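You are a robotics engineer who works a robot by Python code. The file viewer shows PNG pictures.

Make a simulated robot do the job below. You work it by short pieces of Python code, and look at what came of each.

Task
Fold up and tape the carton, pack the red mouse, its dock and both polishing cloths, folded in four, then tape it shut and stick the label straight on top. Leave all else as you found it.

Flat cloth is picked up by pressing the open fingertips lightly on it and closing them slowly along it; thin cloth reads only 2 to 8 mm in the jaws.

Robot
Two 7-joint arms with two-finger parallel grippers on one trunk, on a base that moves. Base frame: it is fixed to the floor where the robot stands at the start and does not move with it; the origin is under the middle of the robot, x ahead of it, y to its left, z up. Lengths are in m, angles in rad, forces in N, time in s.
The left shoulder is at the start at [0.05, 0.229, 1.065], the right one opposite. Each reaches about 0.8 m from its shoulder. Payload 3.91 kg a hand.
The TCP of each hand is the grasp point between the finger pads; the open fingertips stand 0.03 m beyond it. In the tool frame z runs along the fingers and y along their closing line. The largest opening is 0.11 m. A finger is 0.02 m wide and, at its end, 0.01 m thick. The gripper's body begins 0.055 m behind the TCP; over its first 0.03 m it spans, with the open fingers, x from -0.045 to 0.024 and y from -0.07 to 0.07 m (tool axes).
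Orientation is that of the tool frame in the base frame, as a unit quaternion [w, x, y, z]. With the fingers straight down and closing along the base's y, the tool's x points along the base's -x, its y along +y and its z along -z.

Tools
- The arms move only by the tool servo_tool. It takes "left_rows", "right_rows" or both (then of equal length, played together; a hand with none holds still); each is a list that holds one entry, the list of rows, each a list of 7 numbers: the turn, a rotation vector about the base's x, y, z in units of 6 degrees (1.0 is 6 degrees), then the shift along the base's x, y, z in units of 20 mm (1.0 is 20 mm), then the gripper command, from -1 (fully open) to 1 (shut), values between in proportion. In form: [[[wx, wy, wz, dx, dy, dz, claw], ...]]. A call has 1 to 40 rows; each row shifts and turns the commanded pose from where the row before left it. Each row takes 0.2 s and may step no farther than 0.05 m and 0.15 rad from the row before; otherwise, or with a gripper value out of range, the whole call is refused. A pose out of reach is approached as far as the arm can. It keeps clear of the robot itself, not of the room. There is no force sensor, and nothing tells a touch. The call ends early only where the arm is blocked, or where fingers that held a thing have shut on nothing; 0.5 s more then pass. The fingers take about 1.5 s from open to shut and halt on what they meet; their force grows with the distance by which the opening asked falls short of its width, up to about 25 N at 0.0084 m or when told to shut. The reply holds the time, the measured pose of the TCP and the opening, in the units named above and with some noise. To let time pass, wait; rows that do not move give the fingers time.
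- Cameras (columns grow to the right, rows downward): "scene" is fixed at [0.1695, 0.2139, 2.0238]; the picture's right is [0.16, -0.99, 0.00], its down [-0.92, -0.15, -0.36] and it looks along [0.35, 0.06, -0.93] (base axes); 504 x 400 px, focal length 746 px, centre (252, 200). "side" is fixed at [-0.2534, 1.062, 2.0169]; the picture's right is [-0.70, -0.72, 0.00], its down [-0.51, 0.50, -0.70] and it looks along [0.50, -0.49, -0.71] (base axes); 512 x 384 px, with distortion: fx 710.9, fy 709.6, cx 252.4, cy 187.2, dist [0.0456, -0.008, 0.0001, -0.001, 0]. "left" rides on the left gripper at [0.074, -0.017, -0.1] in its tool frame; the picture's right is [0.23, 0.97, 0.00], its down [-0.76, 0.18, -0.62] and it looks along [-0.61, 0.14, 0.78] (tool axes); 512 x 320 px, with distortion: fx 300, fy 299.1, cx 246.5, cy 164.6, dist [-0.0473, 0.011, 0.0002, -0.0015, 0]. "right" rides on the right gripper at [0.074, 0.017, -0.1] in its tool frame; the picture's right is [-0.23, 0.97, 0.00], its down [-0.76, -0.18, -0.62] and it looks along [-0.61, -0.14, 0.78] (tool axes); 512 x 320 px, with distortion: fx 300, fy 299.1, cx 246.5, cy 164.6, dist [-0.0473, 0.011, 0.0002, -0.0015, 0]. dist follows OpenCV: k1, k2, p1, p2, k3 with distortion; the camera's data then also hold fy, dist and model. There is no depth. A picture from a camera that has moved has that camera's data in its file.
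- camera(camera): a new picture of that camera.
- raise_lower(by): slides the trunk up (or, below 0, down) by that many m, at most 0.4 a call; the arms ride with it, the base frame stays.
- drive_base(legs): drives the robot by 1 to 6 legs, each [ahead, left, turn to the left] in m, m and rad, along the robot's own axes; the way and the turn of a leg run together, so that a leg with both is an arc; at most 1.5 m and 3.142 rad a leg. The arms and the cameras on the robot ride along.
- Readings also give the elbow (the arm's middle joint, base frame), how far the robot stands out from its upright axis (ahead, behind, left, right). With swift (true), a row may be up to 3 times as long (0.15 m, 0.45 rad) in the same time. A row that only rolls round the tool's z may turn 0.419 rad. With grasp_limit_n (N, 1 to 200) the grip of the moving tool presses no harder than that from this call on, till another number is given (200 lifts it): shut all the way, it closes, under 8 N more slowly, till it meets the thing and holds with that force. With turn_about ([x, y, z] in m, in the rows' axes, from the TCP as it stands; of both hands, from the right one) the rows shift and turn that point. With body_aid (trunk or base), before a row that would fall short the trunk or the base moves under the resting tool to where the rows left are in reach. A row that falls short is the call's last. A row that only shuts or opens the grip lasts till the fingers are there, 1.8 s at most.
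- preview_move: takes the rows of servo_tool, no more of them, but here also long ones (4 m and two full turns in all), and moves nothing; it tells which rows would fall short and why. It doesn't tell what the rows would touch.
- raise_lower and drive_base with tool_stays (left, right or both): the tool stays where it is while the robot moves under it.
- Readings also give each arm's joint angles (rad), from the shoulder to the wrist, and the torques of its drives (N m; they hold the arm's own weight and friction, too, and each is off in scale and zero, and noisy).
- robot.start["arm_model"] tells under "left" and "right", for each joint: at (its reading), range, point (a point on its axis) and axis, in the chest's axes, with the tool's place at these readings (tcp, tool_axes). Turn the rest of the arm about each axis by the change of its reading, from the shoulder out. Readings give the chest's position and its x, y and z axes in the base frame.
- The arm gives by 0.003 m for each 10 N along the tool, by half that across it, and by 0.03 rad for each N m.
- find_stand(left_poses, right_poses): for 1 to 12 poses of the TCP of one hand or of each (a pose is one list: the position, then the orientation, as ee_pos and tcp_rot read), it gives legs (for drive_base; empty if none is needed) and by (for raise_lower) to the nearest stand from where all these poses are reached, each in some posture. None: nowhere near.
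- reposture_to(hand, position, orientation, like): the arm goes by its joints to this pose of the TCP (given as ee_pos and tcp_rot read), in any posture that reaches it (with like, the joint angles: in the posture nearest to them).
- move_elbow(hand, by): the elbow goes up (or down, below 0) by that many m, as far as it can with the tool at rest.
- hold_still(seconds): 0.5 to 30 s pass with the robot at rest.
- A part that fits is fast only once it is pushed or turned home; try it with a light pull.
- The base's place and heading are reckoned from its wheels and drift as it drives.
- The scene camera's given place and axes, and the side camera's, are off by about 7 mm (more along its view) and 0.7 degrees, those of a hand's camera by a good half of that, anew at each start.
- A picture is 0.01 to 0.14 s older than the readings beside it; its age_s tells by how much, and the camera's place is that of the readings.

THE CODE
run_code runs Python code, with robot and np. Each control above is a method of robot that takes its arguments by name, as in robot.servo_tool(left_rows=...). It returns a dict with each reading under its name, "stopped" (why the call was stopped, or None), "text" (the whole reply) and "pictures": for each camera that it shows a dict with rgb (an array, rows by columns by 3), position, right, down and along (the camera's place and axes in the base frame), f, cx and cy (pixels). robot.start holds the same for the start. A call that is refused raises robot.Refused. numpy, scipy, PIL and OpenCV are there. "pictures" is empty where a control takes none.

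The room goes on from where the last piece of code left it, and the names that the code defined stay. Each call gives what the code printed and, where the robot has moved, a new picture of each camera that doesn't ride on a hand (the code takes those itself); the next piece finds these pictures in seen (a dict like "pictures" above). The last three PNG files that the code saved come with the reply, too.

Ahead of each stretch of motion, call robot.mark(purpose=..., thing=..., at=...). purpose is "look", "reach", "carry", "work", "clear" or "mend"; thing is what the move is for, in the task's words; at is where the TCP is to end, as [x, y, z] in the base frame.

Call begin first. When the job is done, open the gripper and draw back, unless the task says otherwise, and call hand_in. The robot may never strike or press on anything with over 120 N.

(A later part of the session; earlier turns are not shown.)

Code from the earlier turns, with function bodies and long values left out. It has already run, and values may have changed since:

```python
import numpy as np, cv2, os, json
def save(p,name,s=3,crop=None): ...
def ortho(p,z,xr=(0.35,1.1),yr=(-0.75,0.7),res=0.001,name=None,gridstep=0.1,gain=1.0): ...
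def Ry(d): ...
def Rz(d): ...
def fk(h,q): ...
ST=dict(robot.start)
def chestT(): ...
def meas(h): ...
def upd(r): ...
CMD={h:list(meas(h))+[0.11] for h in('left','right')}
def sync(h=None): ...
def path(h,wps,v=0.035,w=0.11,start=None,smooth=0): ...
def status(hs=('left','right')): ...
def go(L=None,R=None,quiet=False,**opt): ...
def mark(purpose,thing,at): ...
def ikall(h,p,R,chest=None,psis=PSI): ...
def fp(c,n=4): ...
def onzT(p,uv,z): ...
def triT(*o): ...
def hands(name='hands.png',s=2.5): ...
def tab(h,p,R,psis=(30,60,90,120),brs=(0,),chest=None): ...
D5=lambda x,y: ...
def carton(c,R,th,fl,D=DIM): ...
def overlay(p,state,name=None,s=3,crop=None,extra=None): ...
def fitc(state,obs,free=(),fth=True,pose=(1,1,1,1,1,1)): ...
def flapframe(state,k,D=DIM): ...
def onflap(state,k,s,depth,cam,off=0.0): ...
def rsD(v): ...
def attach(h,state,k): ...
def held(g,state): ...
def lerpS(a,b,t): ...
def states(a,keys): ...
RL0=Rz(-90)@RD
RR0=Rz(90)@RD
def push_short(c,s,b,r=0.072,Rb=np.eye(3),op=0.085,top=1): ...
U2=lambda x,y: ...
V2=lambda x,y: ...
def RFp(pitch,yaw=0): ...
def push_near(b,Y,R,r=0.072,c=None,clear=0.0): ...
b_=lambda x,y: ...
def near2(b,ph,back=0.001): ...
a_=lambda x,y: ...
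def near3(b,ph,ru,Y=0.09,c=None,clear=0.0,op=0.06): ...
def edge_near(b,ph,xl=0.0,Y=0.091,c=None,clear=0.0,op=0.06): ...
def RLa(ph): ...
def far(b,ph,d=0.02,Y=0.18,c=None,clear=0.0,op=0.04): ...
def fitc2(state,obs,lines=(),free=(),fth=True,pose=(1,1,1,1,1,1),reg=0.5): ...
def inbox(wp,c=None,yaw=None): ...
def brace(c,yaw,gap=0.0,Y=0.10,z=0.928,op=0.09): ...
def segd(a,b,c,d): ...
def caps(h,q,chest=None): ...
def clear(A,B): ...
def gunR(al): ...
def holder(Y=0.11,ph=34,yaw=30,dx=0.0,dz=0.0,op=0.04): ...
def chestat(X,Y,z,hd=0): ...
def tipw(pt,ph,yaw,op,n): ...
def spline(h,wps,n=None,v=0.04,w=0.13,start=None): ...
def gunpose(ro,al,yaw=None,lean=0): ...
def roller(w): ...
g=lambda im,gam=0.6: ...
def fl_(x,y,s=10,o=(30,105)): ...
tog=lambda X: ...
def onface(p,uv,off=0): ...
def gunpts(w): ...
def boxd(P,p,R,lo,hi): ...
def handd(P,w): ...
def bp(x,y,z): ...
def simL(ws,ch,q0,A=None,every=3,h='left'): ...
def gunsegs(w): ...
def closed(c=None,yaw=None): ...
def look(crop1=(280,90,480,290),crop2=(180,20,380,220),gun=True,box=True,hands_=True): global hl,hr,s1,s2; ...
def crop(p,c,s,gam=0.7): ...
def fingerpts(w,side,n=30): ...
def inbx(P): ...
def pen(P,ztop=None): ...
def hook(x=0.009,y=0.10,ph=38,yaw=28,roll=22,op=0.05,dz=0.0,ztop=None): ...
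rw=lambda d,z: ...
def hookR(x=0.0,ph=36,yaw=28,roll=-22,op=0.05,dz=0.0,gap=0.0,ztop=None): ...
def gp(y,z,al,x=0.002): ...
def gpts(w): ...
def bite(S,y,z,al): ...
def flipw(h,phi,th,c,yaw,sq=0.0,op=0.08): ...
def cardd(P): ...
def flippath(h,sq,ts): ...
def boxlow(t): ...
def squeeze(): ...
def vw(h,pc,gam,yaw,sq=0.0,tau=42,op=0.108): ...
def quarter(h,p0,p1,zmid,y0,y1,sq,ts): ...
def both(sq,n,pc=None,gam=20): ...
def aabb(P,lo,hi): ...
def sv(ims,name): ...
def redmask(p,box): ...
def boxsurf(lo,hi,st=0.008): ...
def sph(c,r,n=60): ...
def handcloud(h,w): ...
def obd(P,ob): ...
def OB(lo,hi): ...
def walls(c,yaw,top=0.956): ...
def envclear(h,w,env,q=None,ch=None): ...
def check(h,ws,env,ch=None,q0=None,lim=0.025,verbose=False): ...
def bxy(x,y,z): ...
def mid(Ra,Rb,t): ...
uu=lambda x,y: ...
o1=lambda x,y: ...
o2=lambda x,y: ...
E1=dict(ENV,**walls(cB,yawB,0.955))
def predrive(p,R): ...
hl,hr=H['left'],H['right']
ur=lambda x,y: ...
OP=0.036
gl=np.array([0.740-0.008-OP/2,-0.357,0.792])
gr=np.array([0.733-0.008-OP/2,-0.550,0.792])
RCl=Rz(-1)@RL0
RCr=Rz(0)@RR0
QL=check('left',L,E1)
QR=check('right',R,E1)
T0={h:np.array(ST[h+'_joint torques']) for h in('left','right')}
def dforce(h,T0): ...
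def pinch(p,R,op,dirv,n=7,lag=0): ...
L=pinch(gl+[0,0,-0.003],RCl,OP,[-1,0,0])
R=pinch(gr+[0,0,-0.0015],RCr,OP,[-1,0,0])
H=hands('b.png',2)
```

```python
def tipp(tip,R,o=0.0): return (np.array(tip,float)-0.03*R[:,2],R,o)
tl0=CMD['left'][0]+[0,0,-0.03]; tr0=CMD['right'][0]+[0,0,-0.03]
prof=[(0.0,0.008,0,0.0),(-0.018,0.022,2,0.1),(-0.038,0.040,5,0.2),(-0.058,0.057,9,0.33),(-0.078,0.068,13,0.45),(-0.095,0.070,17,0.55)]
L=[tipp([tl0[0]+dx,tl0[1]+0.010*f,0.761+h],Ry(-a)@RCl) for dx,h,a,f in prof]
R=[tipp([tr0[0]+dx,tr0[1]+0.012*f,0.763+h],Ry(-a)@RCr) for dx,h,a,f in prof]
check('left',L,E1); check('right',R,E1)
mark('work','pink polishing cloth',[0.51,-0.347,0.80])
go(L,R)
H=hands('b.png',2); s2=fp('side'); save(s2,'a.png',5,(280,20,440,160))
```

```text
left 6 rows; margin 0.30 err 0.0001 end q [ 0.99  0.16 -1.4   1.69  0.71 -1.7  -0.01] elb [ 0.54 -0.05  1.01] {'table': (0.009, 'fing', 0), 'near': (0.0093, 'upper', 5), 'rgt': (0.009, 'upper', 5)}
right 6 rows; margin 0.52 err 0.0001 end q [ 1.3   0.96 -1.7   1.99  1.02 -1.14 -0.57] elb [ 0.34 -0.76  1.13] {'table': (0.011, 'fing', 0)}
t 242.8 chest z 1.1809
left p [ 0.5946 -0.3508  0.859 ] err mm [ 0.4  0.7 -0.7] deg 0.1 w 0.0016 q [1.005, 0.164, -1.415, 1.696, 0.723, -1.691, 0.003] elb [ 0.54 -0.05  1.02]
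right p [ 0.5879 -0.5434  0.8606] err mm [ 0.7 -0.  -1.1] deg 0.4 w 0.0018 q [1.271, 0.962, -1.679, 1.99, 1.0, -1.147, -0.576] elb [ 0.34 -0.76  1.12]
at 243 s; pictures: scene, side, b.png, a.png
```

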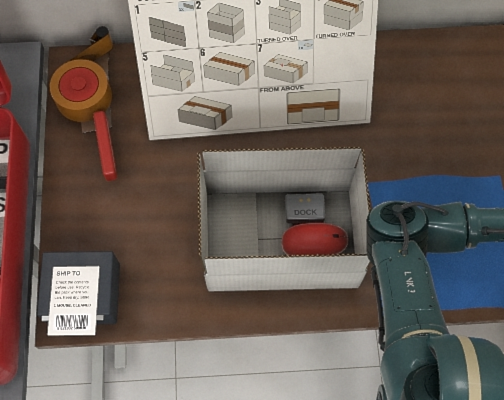

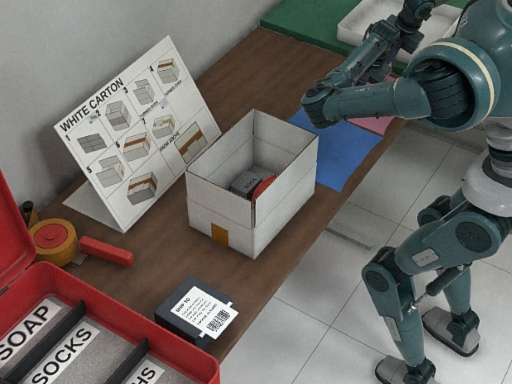

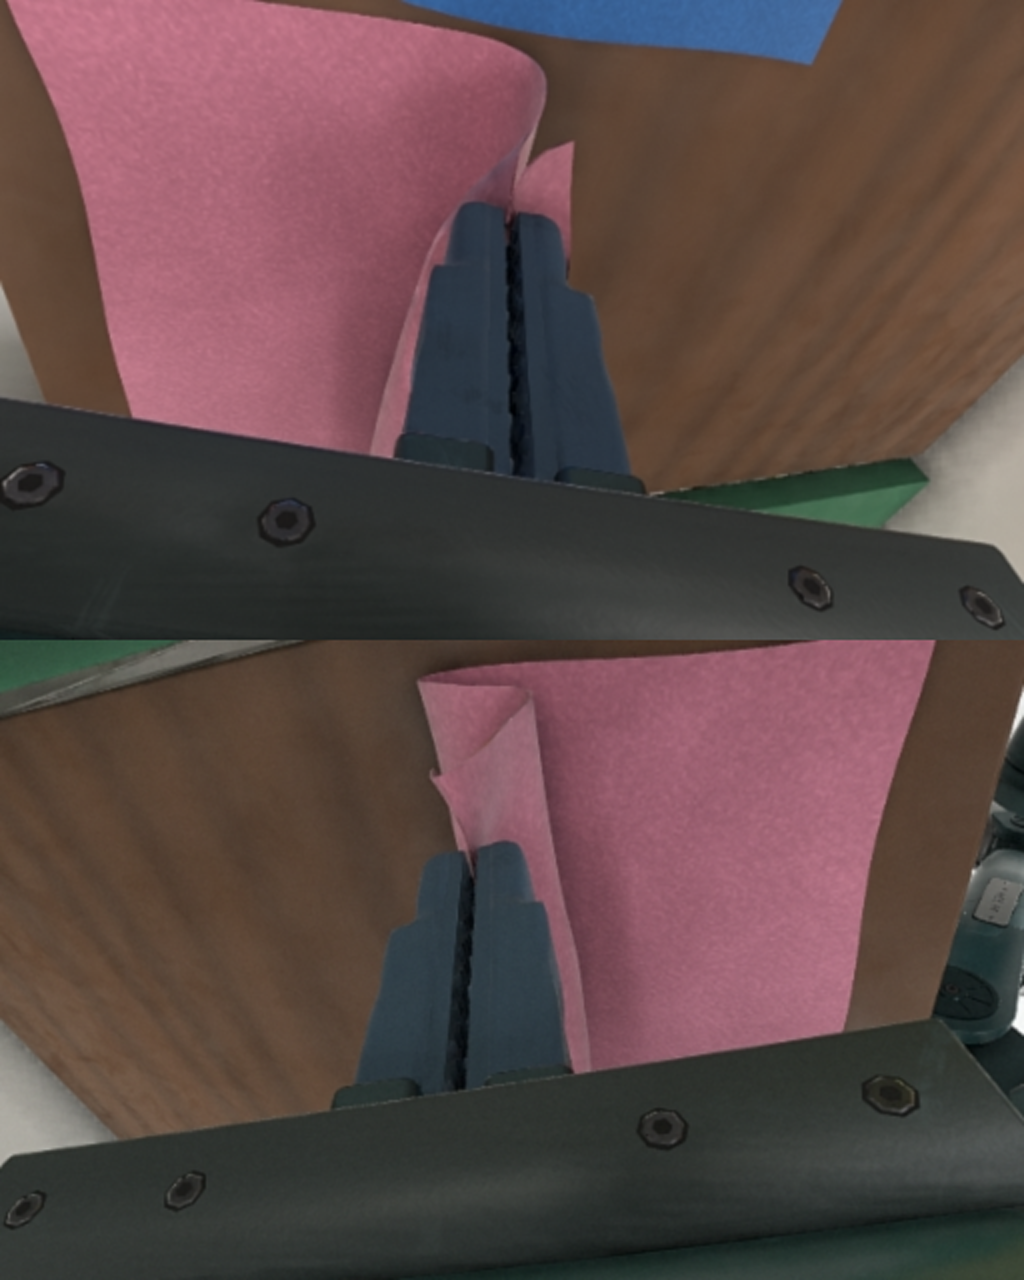

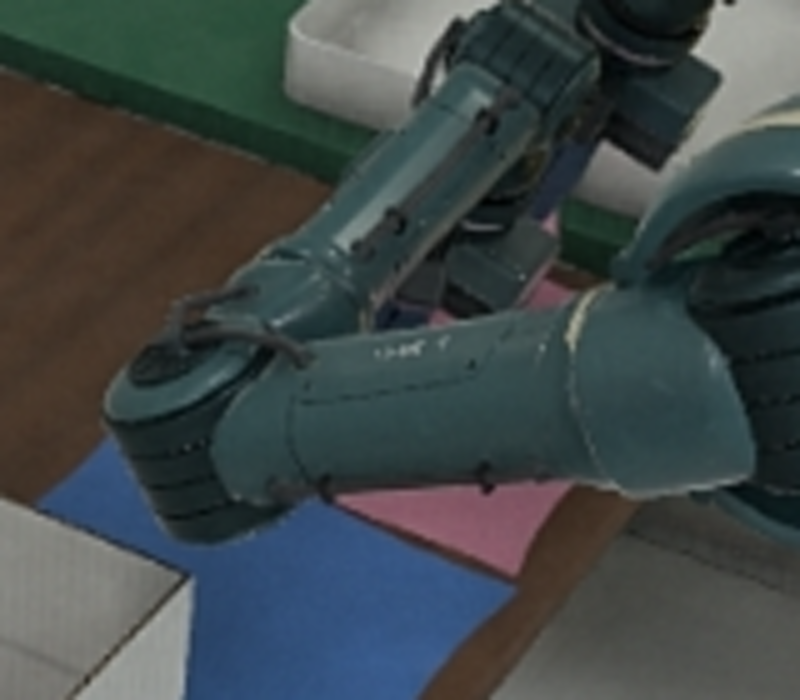

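```python
for h in('left','right'):
    a=ortho(H[h],0.761,(0.42,0.82),(-0.66,-0.24),res=0.0005,gridstep=0.05)
    globals()['o_'+h]=a
sv([o_left,o_right],'a.png')
prof=[(0.585,0.064,21,0.65),(0.567,0.052,25,0.77),(0.550,0.038,28,0.88),(0.535,0.025,30,1.0)]
L=[tipp([x,tl0[1]+0.010*f,0.761+h],Ry(-a)@RCl) for x,h,a,f in prof]
R=[tipp([x-0.006-0.006*f,tr0[1]+0.012*f,0.763+h],Ry(-a)@RCr) for x,h,a,f in prof]
L.append(tipp([0.522,tl0[1]+0.01,0.77],Ry(-33)@RCl)); R.append(tipp([0.505,tr0[1]+0.012,0.772],Ry(-33)@RCr))
p,Rr_=meas('left'); o=ikall('left',p,Rr_,None,np.radians([75,90,105,120]))
for r in o[o[:,1]==0]:
    print(r[0].round(),np.round(r[10:],3)); check('left',L,E1,q0=r[2:9],lim=0.05)
check('right',R,E1,verbose=True)
```

```text
75.0 [ 0.539 -0.051  1.02 ]
left 5 rows; margin 0.25 err 0.0000 end q [ 0.86  0.1  -1.75  1.83  0.29 -1.76  0.34] elb [ 0.51 -0.07  0.98] {'table': (0.0045, 'fing', 4), 'near': (-0.0071, 'upper', 3), 'rgt': (-0.0073, 'upper', 3)}
90.0 [ 0.564 -0.052  1.071]
left 5 rows; margin 0.32 err 0.0000 end q [ 1.06  0.05 -1.93  1.83  0.48 -1.68  0.54] elb [ 0.54 -0.09  1.02] {'table': (0.0045, 'fing', 4), 'near': (0.0349, 'upper', 4), 'rgt': (0.0344, 'upper', 4)}
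105.0 [ 0.578 -0.064  1.124]
left 5 rows; margin 0.36 err 0.0000 end q [ 1.25 -0.04 -2.1   1.83  0.65 -1.57  0.72] elb [ 0.55 -0.12  1.07] {'table': (0.0045, 'fing', 4)}
120.0 [ 0.581 -0.085  1.176]
left 5 rows; margin 0.23 err 0.0000 end q [ 1.43 -0.17 -2.25  1.83  0.8  -1.42  0.89] elb [ 0.56 -0.15  1.13] {'table': (0.0045, 'fing', 4)}
0 [ 0.564 -0.542  0.855] [ 1.23  1.03 -1.7   2.1   0.86 -1.11 -0.48] m 0.41 e 0.0000 [ 0.32 -0.77  1.12]
1 [ 0.544 -0.541  0.842] [ 1.16  1.07 -1.73  2.18  0.67 -1.07 -0.38] m 0.34 e 0.0000 [ 0.3  -0.77  1.11]
2 [ 0.525 -0.539  0.827] [ 1.09  1.11 -1.76  2.22  0.5  -1.04 -0.29] m 0.29 e 0.0000 [ 0.29 -0.78  1.1 ]
3 [ 0.508 -0.538  0.814] [ 1.02  1.12 -1.78  2.25  0.35 -1.03 -0.21] m 0.27 e 0.0000 [ 0.28 -0.78  1.1 ]
4 [ 0.489 -0.538  0.797] [ 0.92  1.14 -1.81  2.26  0.15 -1.01 -0.11] m 0.25 e 0.0000 [ 0.26 -0.78  1.09]
right 5 rows; margin 0.25 err 0.0000 end q [ 0.92  1.14 -1.81  2.26  0.15 -1.01 -0.11] elb [ 0.26 -0.78  1.09] {'table': (0.0066, 'fing', 4)}
at 243 s; pictures: a.png
```

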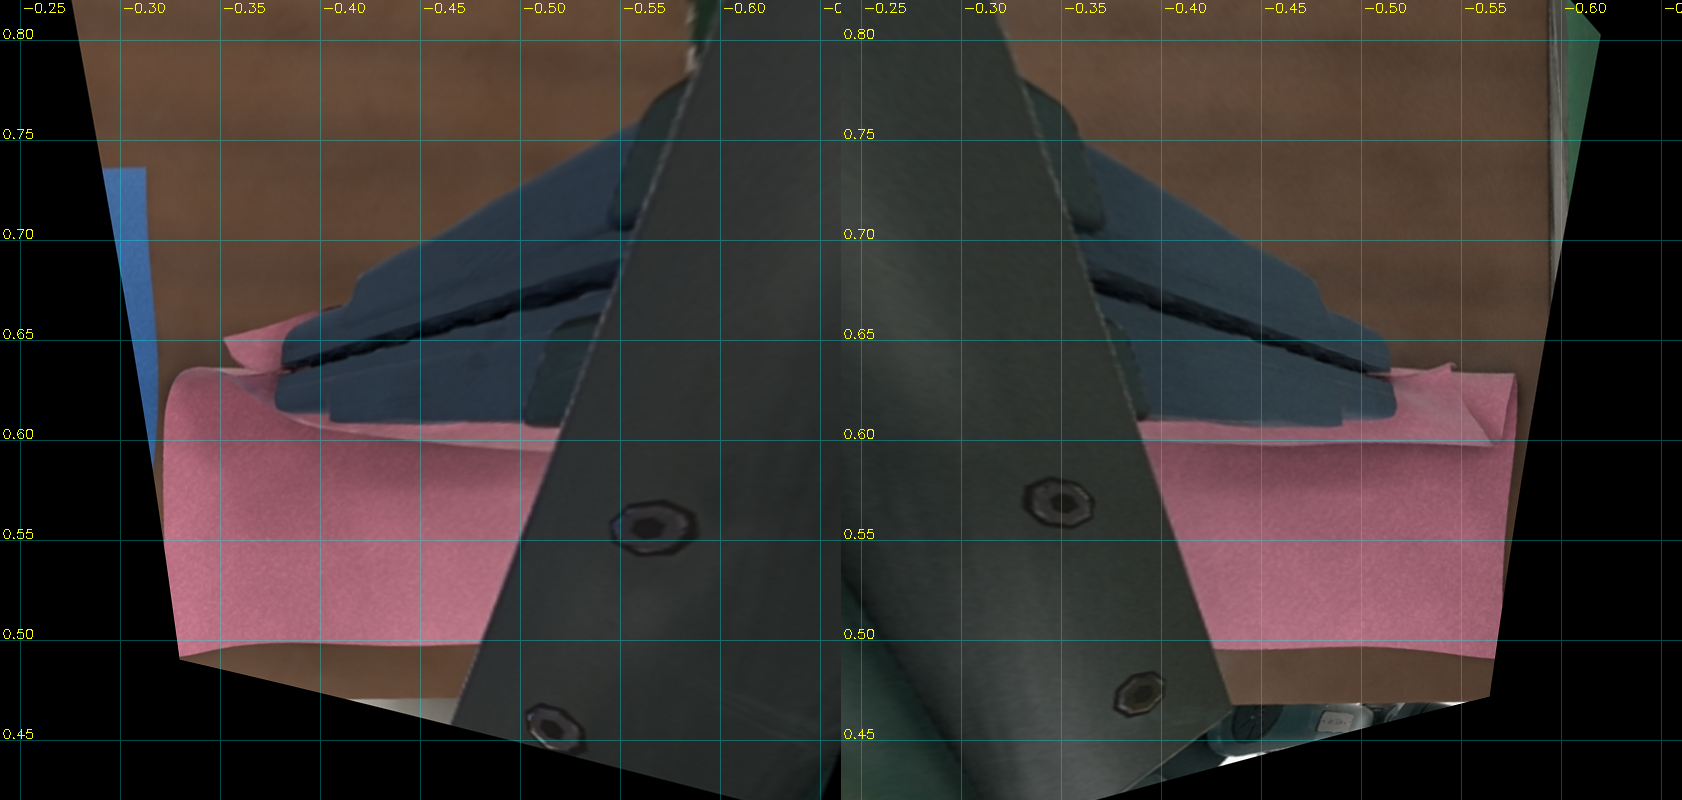

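```python
mark('work','pink polishing cloth',[0.51,-0.347,0.80])
upd(robot.move_elbow(hand='left',by=0.10)); 
cl_=list(CMD['left']); sync('left'); status()
prof=[(0.587,0.066,21,0.65),(0.570,0.055,25,0.77),(0.553,0.040,28,0.88),(0.536,0.022,31,1.0)]
L=[tipp([x,tl0[1]+0.008*f,0.761+h],Ry(-a)@RCl) for x,h,a,f in prof]
R=[tipp([x-0.004-0.014*f,tr0[1]+0.012*f,0.763+h],Ry(-a)@RCr) for x,h,a,f in prof]
check('left',L,E1,lim=0.05); check('right',R,E1)
go(L,R)
def oview(xr=(0.42,0.72),yr=(-0.64,-0.26),z=0.763,res=0.0005):
    global H
    H=hands('b.png',2); sv([ortho(H[h],z,xr,yr,res=res,gridstep=0.05) for h in('left','right')],'a.png')
oview()
```

```text
left p [ 0.5942 -0.3516  0.8588] err mm [0. 0. 0.] deg 0.0 w 0.0016 q [1.36, 0.152, -1.796, 1.696, 1.028, -1.41, 0.234] elb [ 0.58 -0.06  1.11]
right p [ 0.5878 -0.5435  0.8609] err mm [ 0.5 -0.1 -0.8] deg 0.3 w 0.0018 q [1.3, 0.958, -1.714, 1.988, 1.011, -1.134, -0.567] elb [ 0.34 -0.76  1.13]
left 4 rows; margin 0.41 err 0.0000 end q [ 1.25  0.01 -2.01  1.83  0.67 -1.56  0.62] elb [ 0.56 -0.1   1.07] {'table': (0.0178, 'fing', 3)}
right 4 rows; margin 0.26 err 0.0000 end q [ 1.02  1.13 -1.82  2.26  0.29 -1.02 -0.17] elb [ 0.28 -0.78  1.1 ] {'table': (0.0198, 'fing', 3)}
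t 245.4 chest z 1.1795
left p [ 0.5207 -0.3487  0.8089] err mm [0.1 0.3 0.2] deg 0.4 w 0.0016 q [1.253, 0.012, -2.012, 1.834, 0.682, -1.56, 0.62] elb [ 0.56 -0.1   1.08]
right p [ 0.5031 -0.5373  0.8099] err mm [ 0.5  0.7 -0.8] deg 0.1 w 0.0018 q [1.011, 1.127, -1.806, 2.257, 0.295, -1.026, -0.176] elb [ 0.27 -0.78  1.1 ]
at 245 s; pictures: scene, side, b.png, a.png
```

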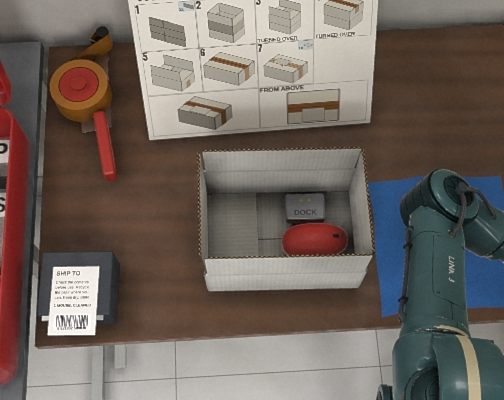

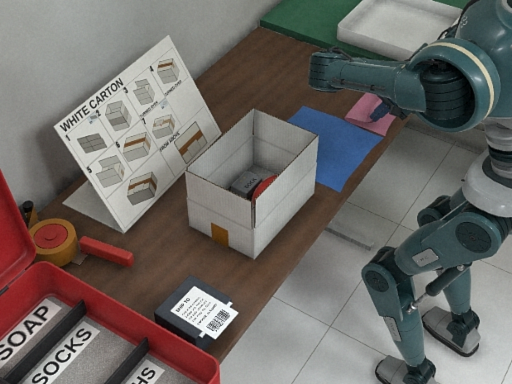

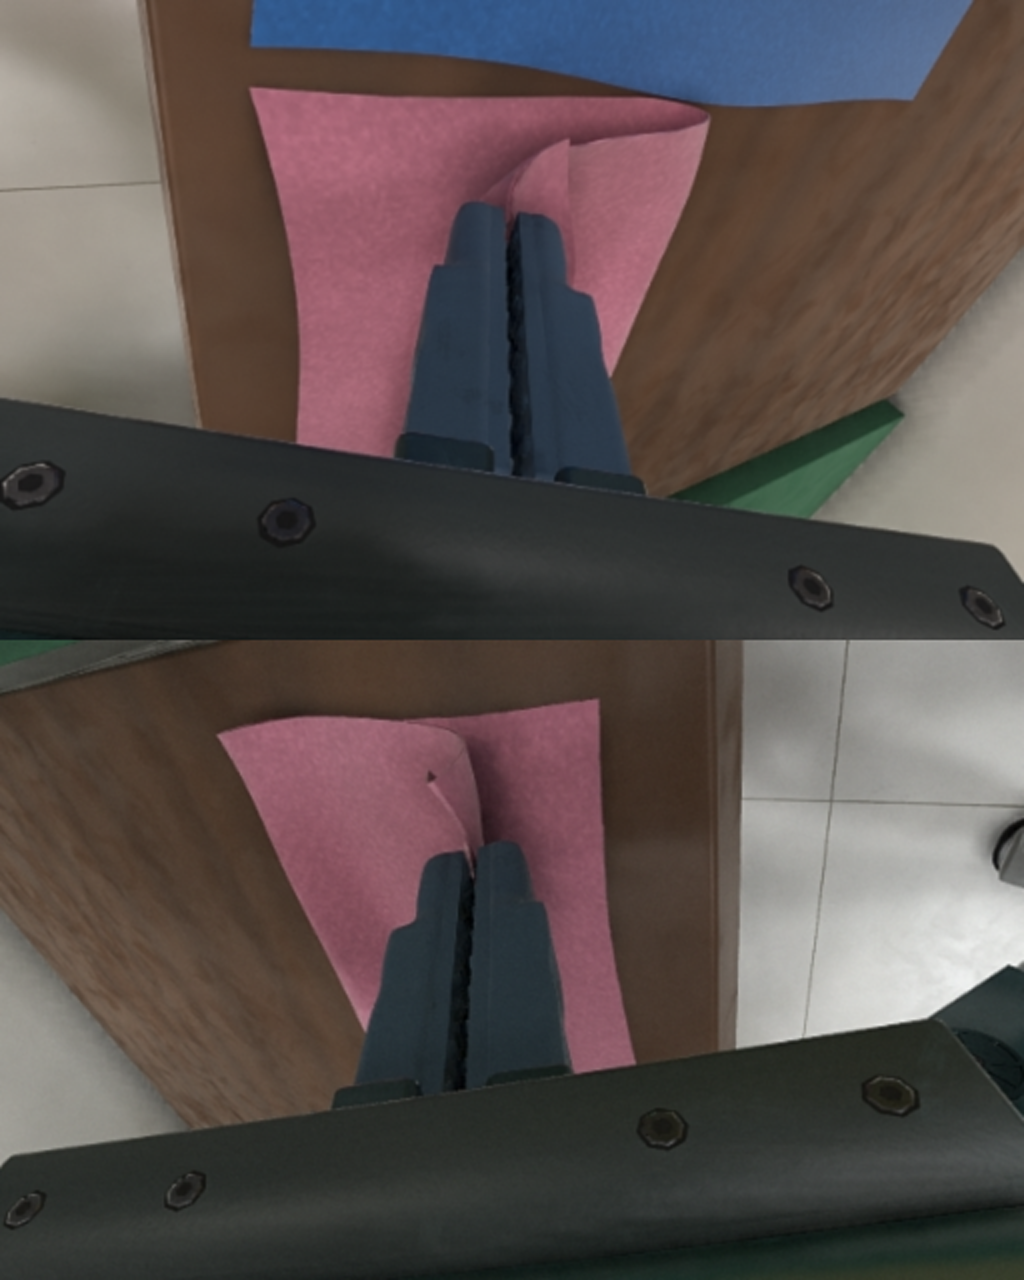

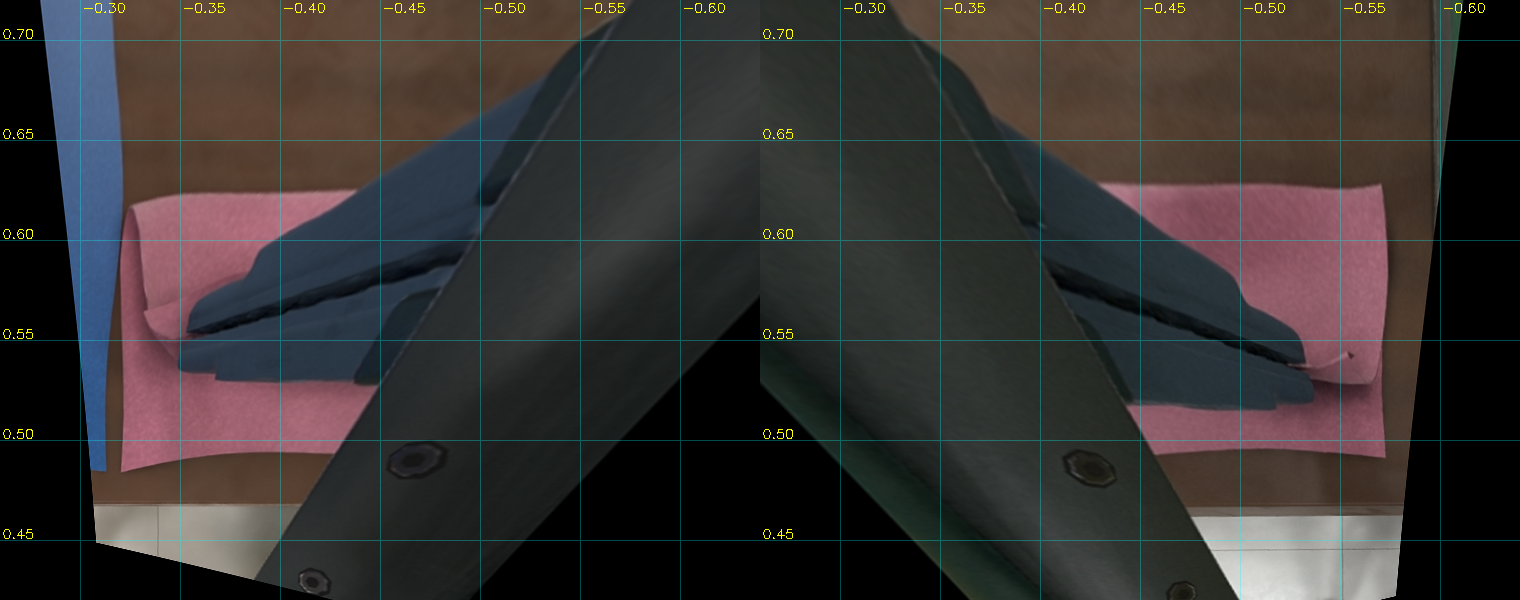

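```python
a=31
eL=[0.524,tl0[1]+0.010,0.761+0.018]; eR=[0.498,tr0[1]+0.012,0.763+0.018]
L=[tipp(eL,Ry(-a)@RCl)]; R=[tipp(eR,Ry(-a)@RCr)]
L+=[tipp(np.array(eL)+[-0.002,0,0.002],Ry(-a)@RCl,0.016),tipp(np.array(eL)+[-0.003,0,0.006],Ry(-a)@RCl,0.034),tipp(np.array(eL)+[-0.003,0,0.008],Ry(-a)@RCl,0.04)]
R+=[tipp(np.array(eR)+[-0.002,0,0.002],Ry(-a)@RCr,0.016),tipp(np.array(eR)+[-0.003,0,0.006],Ry(-a)@RCr,0.034),tipp(np.array(eR)+[-0.003,0,0.008],Ry(-a)@RCr,0.04)]
check('left',L,E1,lim=0.03); check('right',R,E1)
go(L,R); oview()
```

```text
left 4 rows; margin 0.40 err 0.0000 end q [ 1.25 -0.   -2.02  1.87  0.67 -1.6   0.66] elb [ 0.56 -0.1   1.07] {'table': (0.011, 'fing', 2)}
right 4 rows; margin 0.18 err 0.0000 end q [ 0.98  1.18 -1.82  2.33  0.24 -1.04 -0.15] elb [ 0.26 -0.78  1.1 ] {'table': (0.0131, 'fing', 2)}
t 246.6 chest z 1.1795
left p [ 0.506  -0.3469  0.8127] err mm [ 0.5  0.1 -0. ] deg 0.4 w 0.0403 q [1.244, 0.002, -2.011, 1.871, 0.679, -1.602, 0.649] elb [ 0.56 -0.1   1.07]
right p [ 0.48   -0.5381  0.8135] err mm [ 0.4 -0.1 -1.2] deg 0.1 w 0.04 q [0.976, 1.178, -1.815, 2.325, 0.237, -1.042, -0.154] elb [ 0.26 -0.78  1.1 ]
at 247 s; pictures: scene, side, b.png, a.png
```

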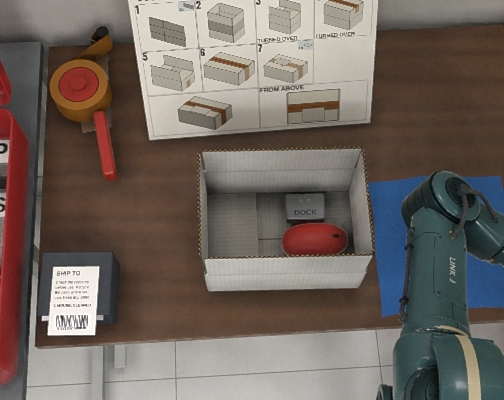

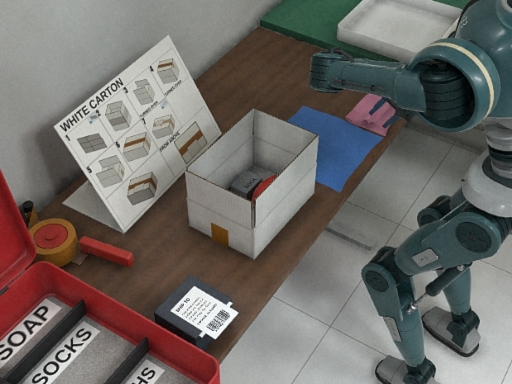

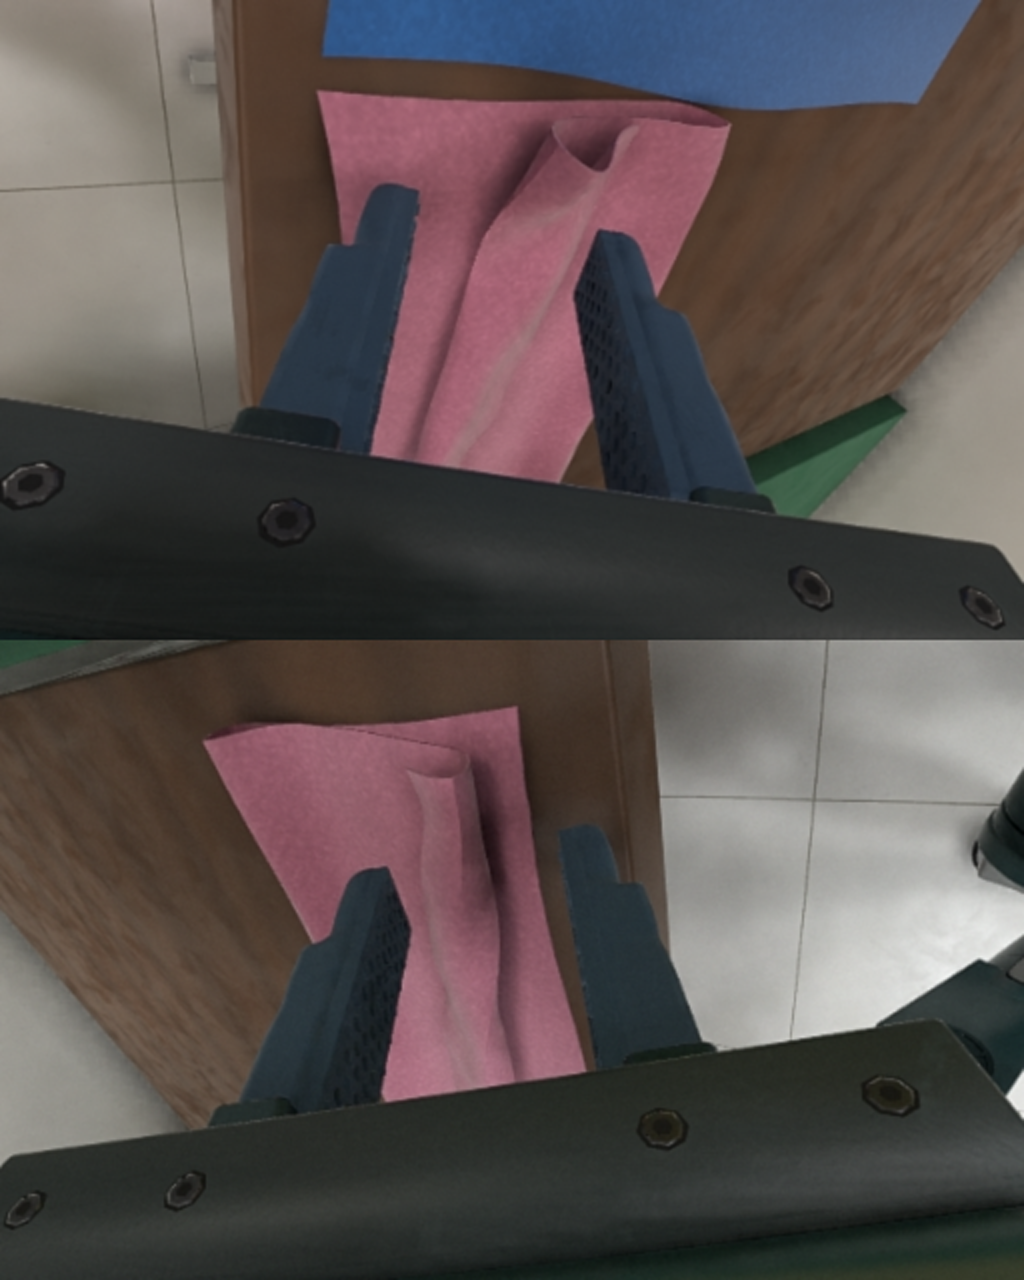

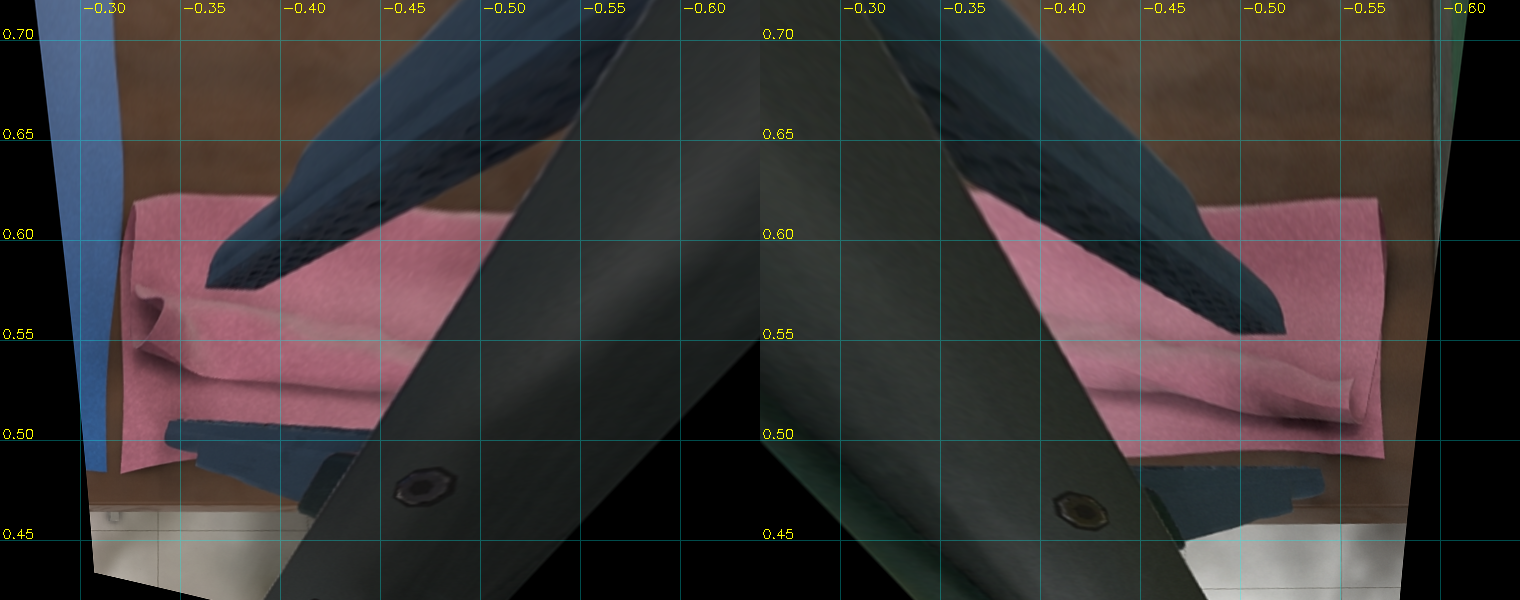

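```python
def fingerat(X,Y,z,R,op,side):
    """pose whose finger on the given side (unit vector, roughly along the closing line) has its inner tip edge at X,Y,z"""
    s=np.sign(R[:,1]@np.array(side,float)); return (np.array([X,Y,z])-R@[0,s*op/2,0.03],R,op)
Sl=Ry(3)@RCl; Sr=Ry(3)@RCr; far_=[1,0,0]
a0=fingerat(0.585,-0.358,0.790,Sl,0.08,far_); b0=fingerat(0.558,-0.532,0.790,Sr,0.08,far_)
L=path('left',[a0+(5,),fingerat(0.587,-0.358,0.7665,Sl,0.08,far_)+(2,)]); R=path('right',[b0+(5,),fingerat(0.560,-0.532,0.768,Sr,0.08,far_)+(2,)])
check('left',L,E1,lim=0.03); check('right',R,E1)
mark('mend','pink polishing cloth',fingerat(0.48,-0.358,0.7665,Sl,0.08,far_)[0])
go(L,R)
L=path('left',[fingerat(0.53,-0.358,0.7665,Sl,0.08,far_)+(4,)]); R=path('right',[fingerat(0.517,-0.532,0.768,Sr,0.08,far_)+(4,)])
check('left',L,E1,lim=0.03)
go(L,R); oview()
```

```text
left 7 rows; margin 0.45 err 0.0000 end q [ 1.21  0.13 -1.77  1.53  1.27 -1.32  0.05] elb [ 0.56 -0.07  1.07] {'table': (0.006, 'fing', 6)}
right 7 rows; margin 0.23 err 0.0000 end q [ 1.22  0.88 -1.77  1.9   1.23 -1.24 -0.64] elb [ 0.35 -0.75  1.1 ] {'table': (0.0075, 'fing', 6)}
t 248.4 chest z 1.1808
left p [ 0.5495 -0.3568  0.7986] err mm [0.9 0.5 0. ] deg 0.3 w 0.0797 q [1.204, 0.127, -1.758, 1.518, 1.269, -1.33, 0.033] elb [ 0.56 -0.07  1.07]
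right p [ 0.5218 -0.5318  0.7991] err mm [ 0.2  0.2 -1. ] deg 0.2 w 0.0801 q [1.21, 0.88, -1.766, 1.899, 1.22, -1.243, -0.641] elb [ 0.35 -0.75  1.1 ]
left 4 rows; margin 0.51 err 0.0000 end q [ 1.18  0.11 -1.8   1.68  1.2  -1.35  0.23] elb [ 0.56 -0.07  1.06] {'table': (0.006, 'fing', 3)}
t 249.7 chest z 1.1804
left p [ 0.4915 -0.3565  0.7988] err mm [-0.1  0.8  0.2] deg 0.3 w 0.0797 q [1.19, 0.115, -1.806, 1.684, 1.208, -1.34, 0.225] elb [ 0.56 -0.07  1.06]
right p [ 0.4795 -0.5322  0.7994] err mm [ 0.9 -0.2 -0.7] deg 0.3 w 0.0801 q [1.18, 0.967, -1.791, 2.051, 1.14, -1.241, -0.559] elb [ 0.33 -0.76  1.1 ]
at 250 s; pictures: scene, side, b.png, a.png
```

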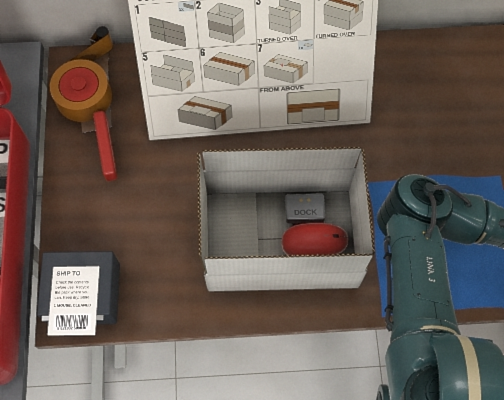

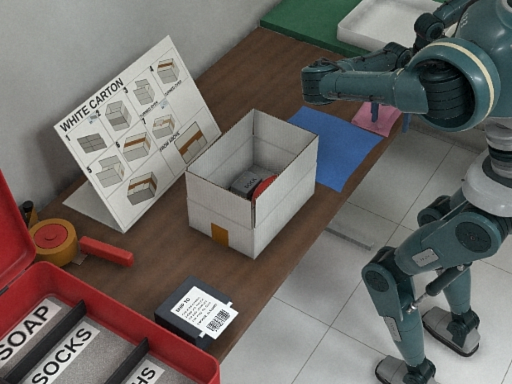

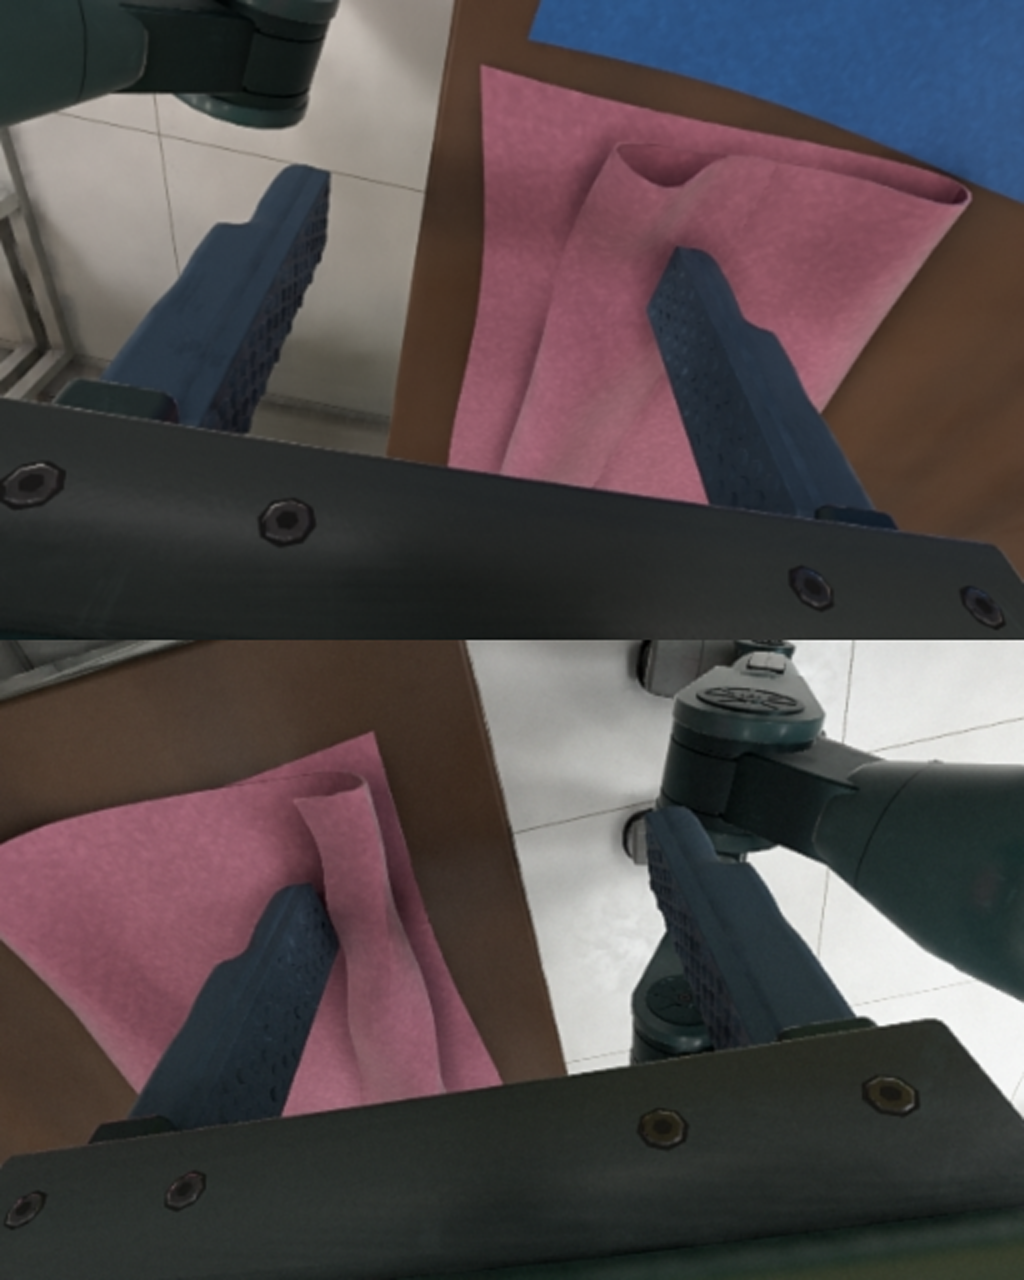

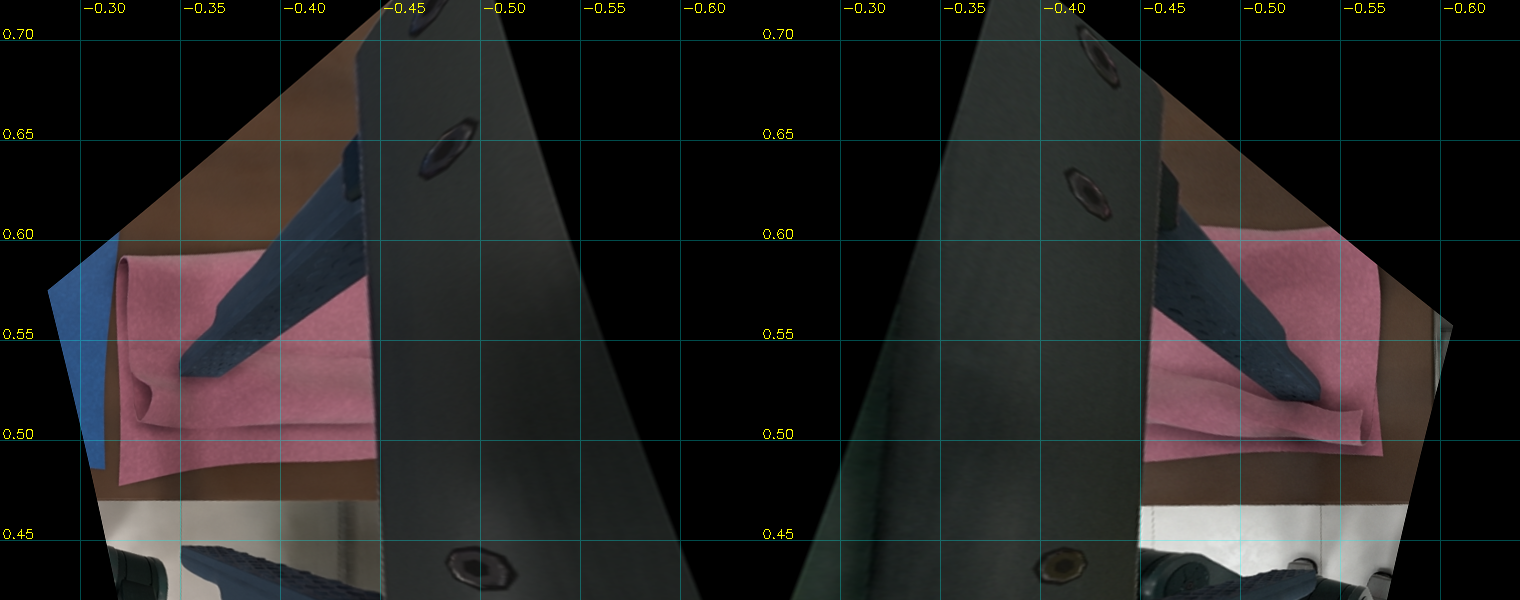

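```python
cL=np.array([0.548,-0.362,0.7915]); cR_=np.array([0.528,-0.525,0.793])
L=path('left',[(CMD['left'][0]+[0.008,0,0.002],None,None,1),(CMD['left'][0]+[0.02,0,0.024],RCl,0.06,1),(cL+[0,0,0.028],RCl,0.016,3),(cL+[0,0,0.012],RCl,0.016,1),(cL+[0,0,0.003],RCl,0.016,1)])
R=path('right',[(CMD['right'][0]+[0.008,0,0.002],None,None,1),(CMD['right'][0]+[0.02,0,0.024],RCr,0.06,1),(cR_+[0,0,0.028],RCr,0.016,3),(cR_+[0,0,0.012],RCr,0.016,1),(cR_+[0,0,0.003],RCr,0.016,1)])
check('left',L,E1,lim=0.03)
mark('mend','pink polishing cloth',cL)
go(L,R); T0={h:np.array(ST[h+'_joint torques']) for h in('left','right')}
go([(cL,RCl,0.016)],[(cR_,RCr,0.016)])
for h in T0: print(h,dforce(h,T0[h]))
oview()
```

```text
left 7 rows; margin 0.51 err 0.0001 end q [ 1.22  0.11 -1.79  1.53  1.22 -1.31  0.09] elb [ 0.56 -0.07  1.07] {'table': (0.0045, 'fing', 6)}
t 251.5 chest z 1.1807
left p [ 0.5487 -0.3622  0.7947] err mm [ 0.7 -0.2  0.2] deg 0.5 w 0.0164 q [1.208, 0.103, -1.782, 1.522, 1.216, -1.326, 0.079] elb [ 0.56 -0.07  1.07]
right p [ 0.5293 -0.5247  0.795 ] err mm [ 1.3  0.3 -1. ] deg 0.2 w 0.0158 q [1.204, 0.866, -1.775, 1.902, 1.164, -1.206, -0.604] elb [ 0.36 -0.74  1.1 ]
t 252.0 chest z 1.1808
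left p [ 0.5487 -0.362   0.7919] err mm [0.7 0.  0.4] deg 0.5 w 0.0164 q [1.203, 0.101, -1.785, 1.515, 1.213, -1.321, 0.077] elb [ 0.56 -0.07  1.06]
right p [ 0.5291 -0.5244  0.7937] err mm [1.1 0.6 0.7] deg 0.2 w 0.0158 q [1.201, 0.862, -1.775, 1.899, 1.162, -1.204, -0.604] elb [ 0.36 -0.74  1.1 ]
left (array([ 0.5, -0.3, -1.1]), array([-0.03,  0.01, -0.22, -0.44, -0.04,  0.06, -0.05]))
right (array([-0.1,  0.1, -2.2]), array([-0.69, -0.08, -0.6 , -0.37,  0.12,  0.01, -0.1 ]))
at 252 s; pictures: scene, side, b.png, a.png
```

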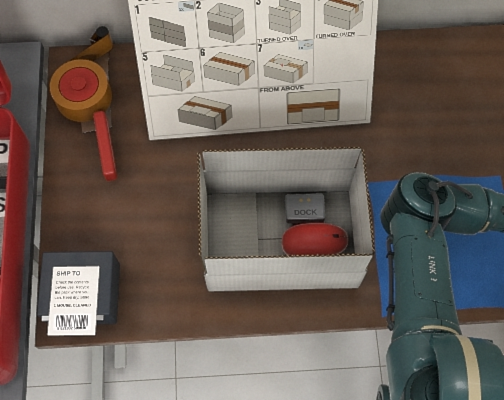

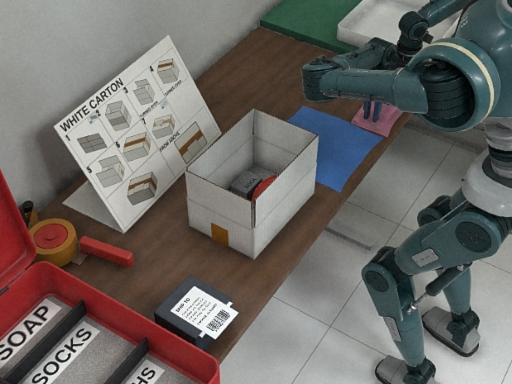

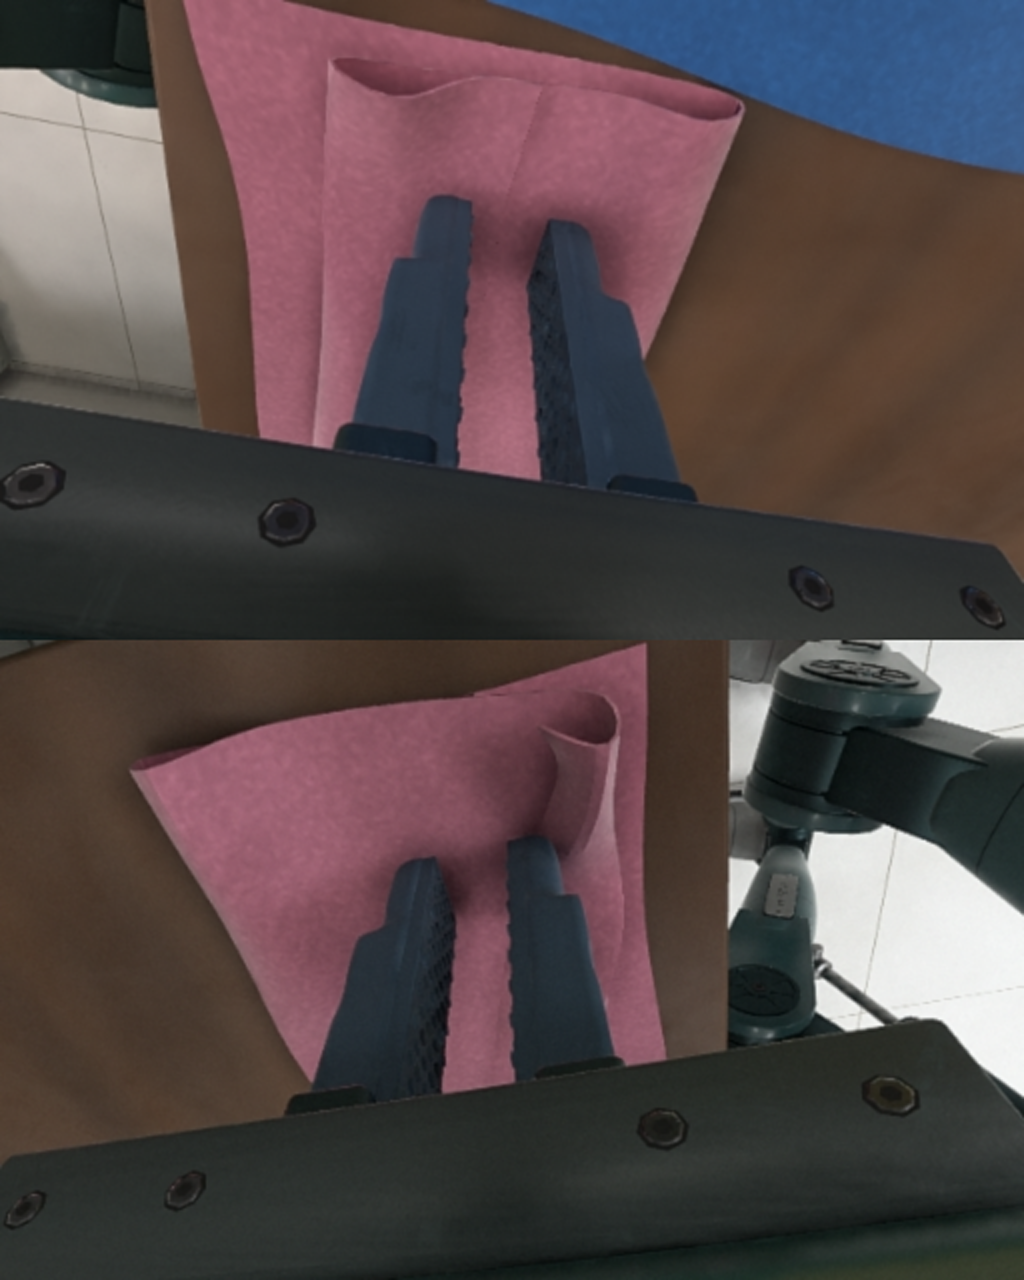

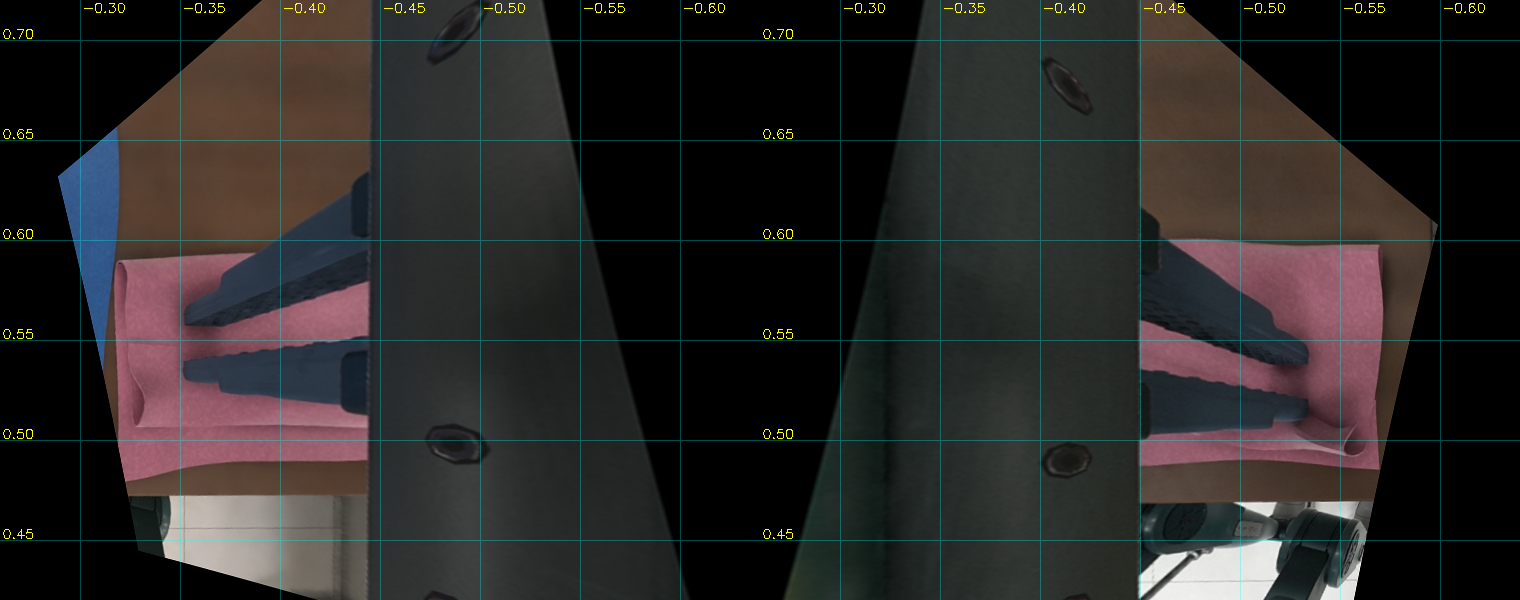

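```python
def spread(c,R,o0,o1,xfar0,xfar1,n,dz=0.0):
    return [(np.array([xfar0+(xfar1-xfar0)*t-(o0+(o1-o0)*t)/2,c[1],c[2]+dz]),R,o0+(o1-o0)*t) for t in np.linspace(0,1,n+1)[1:]]
L=[(cL+[0,0,-0.001],RCl,0.016)]+spread(cL,RCl,0.016,0.108,0.556,0.574,9,-0.001)
R=[(cR_+[0,0,-0.0005],RCr,0.016)]+spread(cR_,RCr,0.016,0.085,0.536,0.556,9,-0.0005)
mark('mend','pink polishing cloth',L[-1][0])
go(L,R); oview()
```

```text
t 254.4 chest z 1.1807
left p [ 0.5214 -0.3621  0.7909] err mm [ 1.4 -0.1  0.4] deg 0.5 w 0.1085 q [1.185, 0.096, -1.801, 1.595, 1.168, -1.339, 0.173] elb [ 0.56 -0.08  1.06]
right p [ 0.5152 -0.5242  0.7935] err mm [1.7 0.8 1. ] deg 0.1 w 0.0844 q [1.189, 0.892, -1.78, 1.95, 1.134, -1.203, -0.574] elb [ 0.35 -0.75  1.1 ]
at 254 s; pictures: scene, side, b.png, a.png
```

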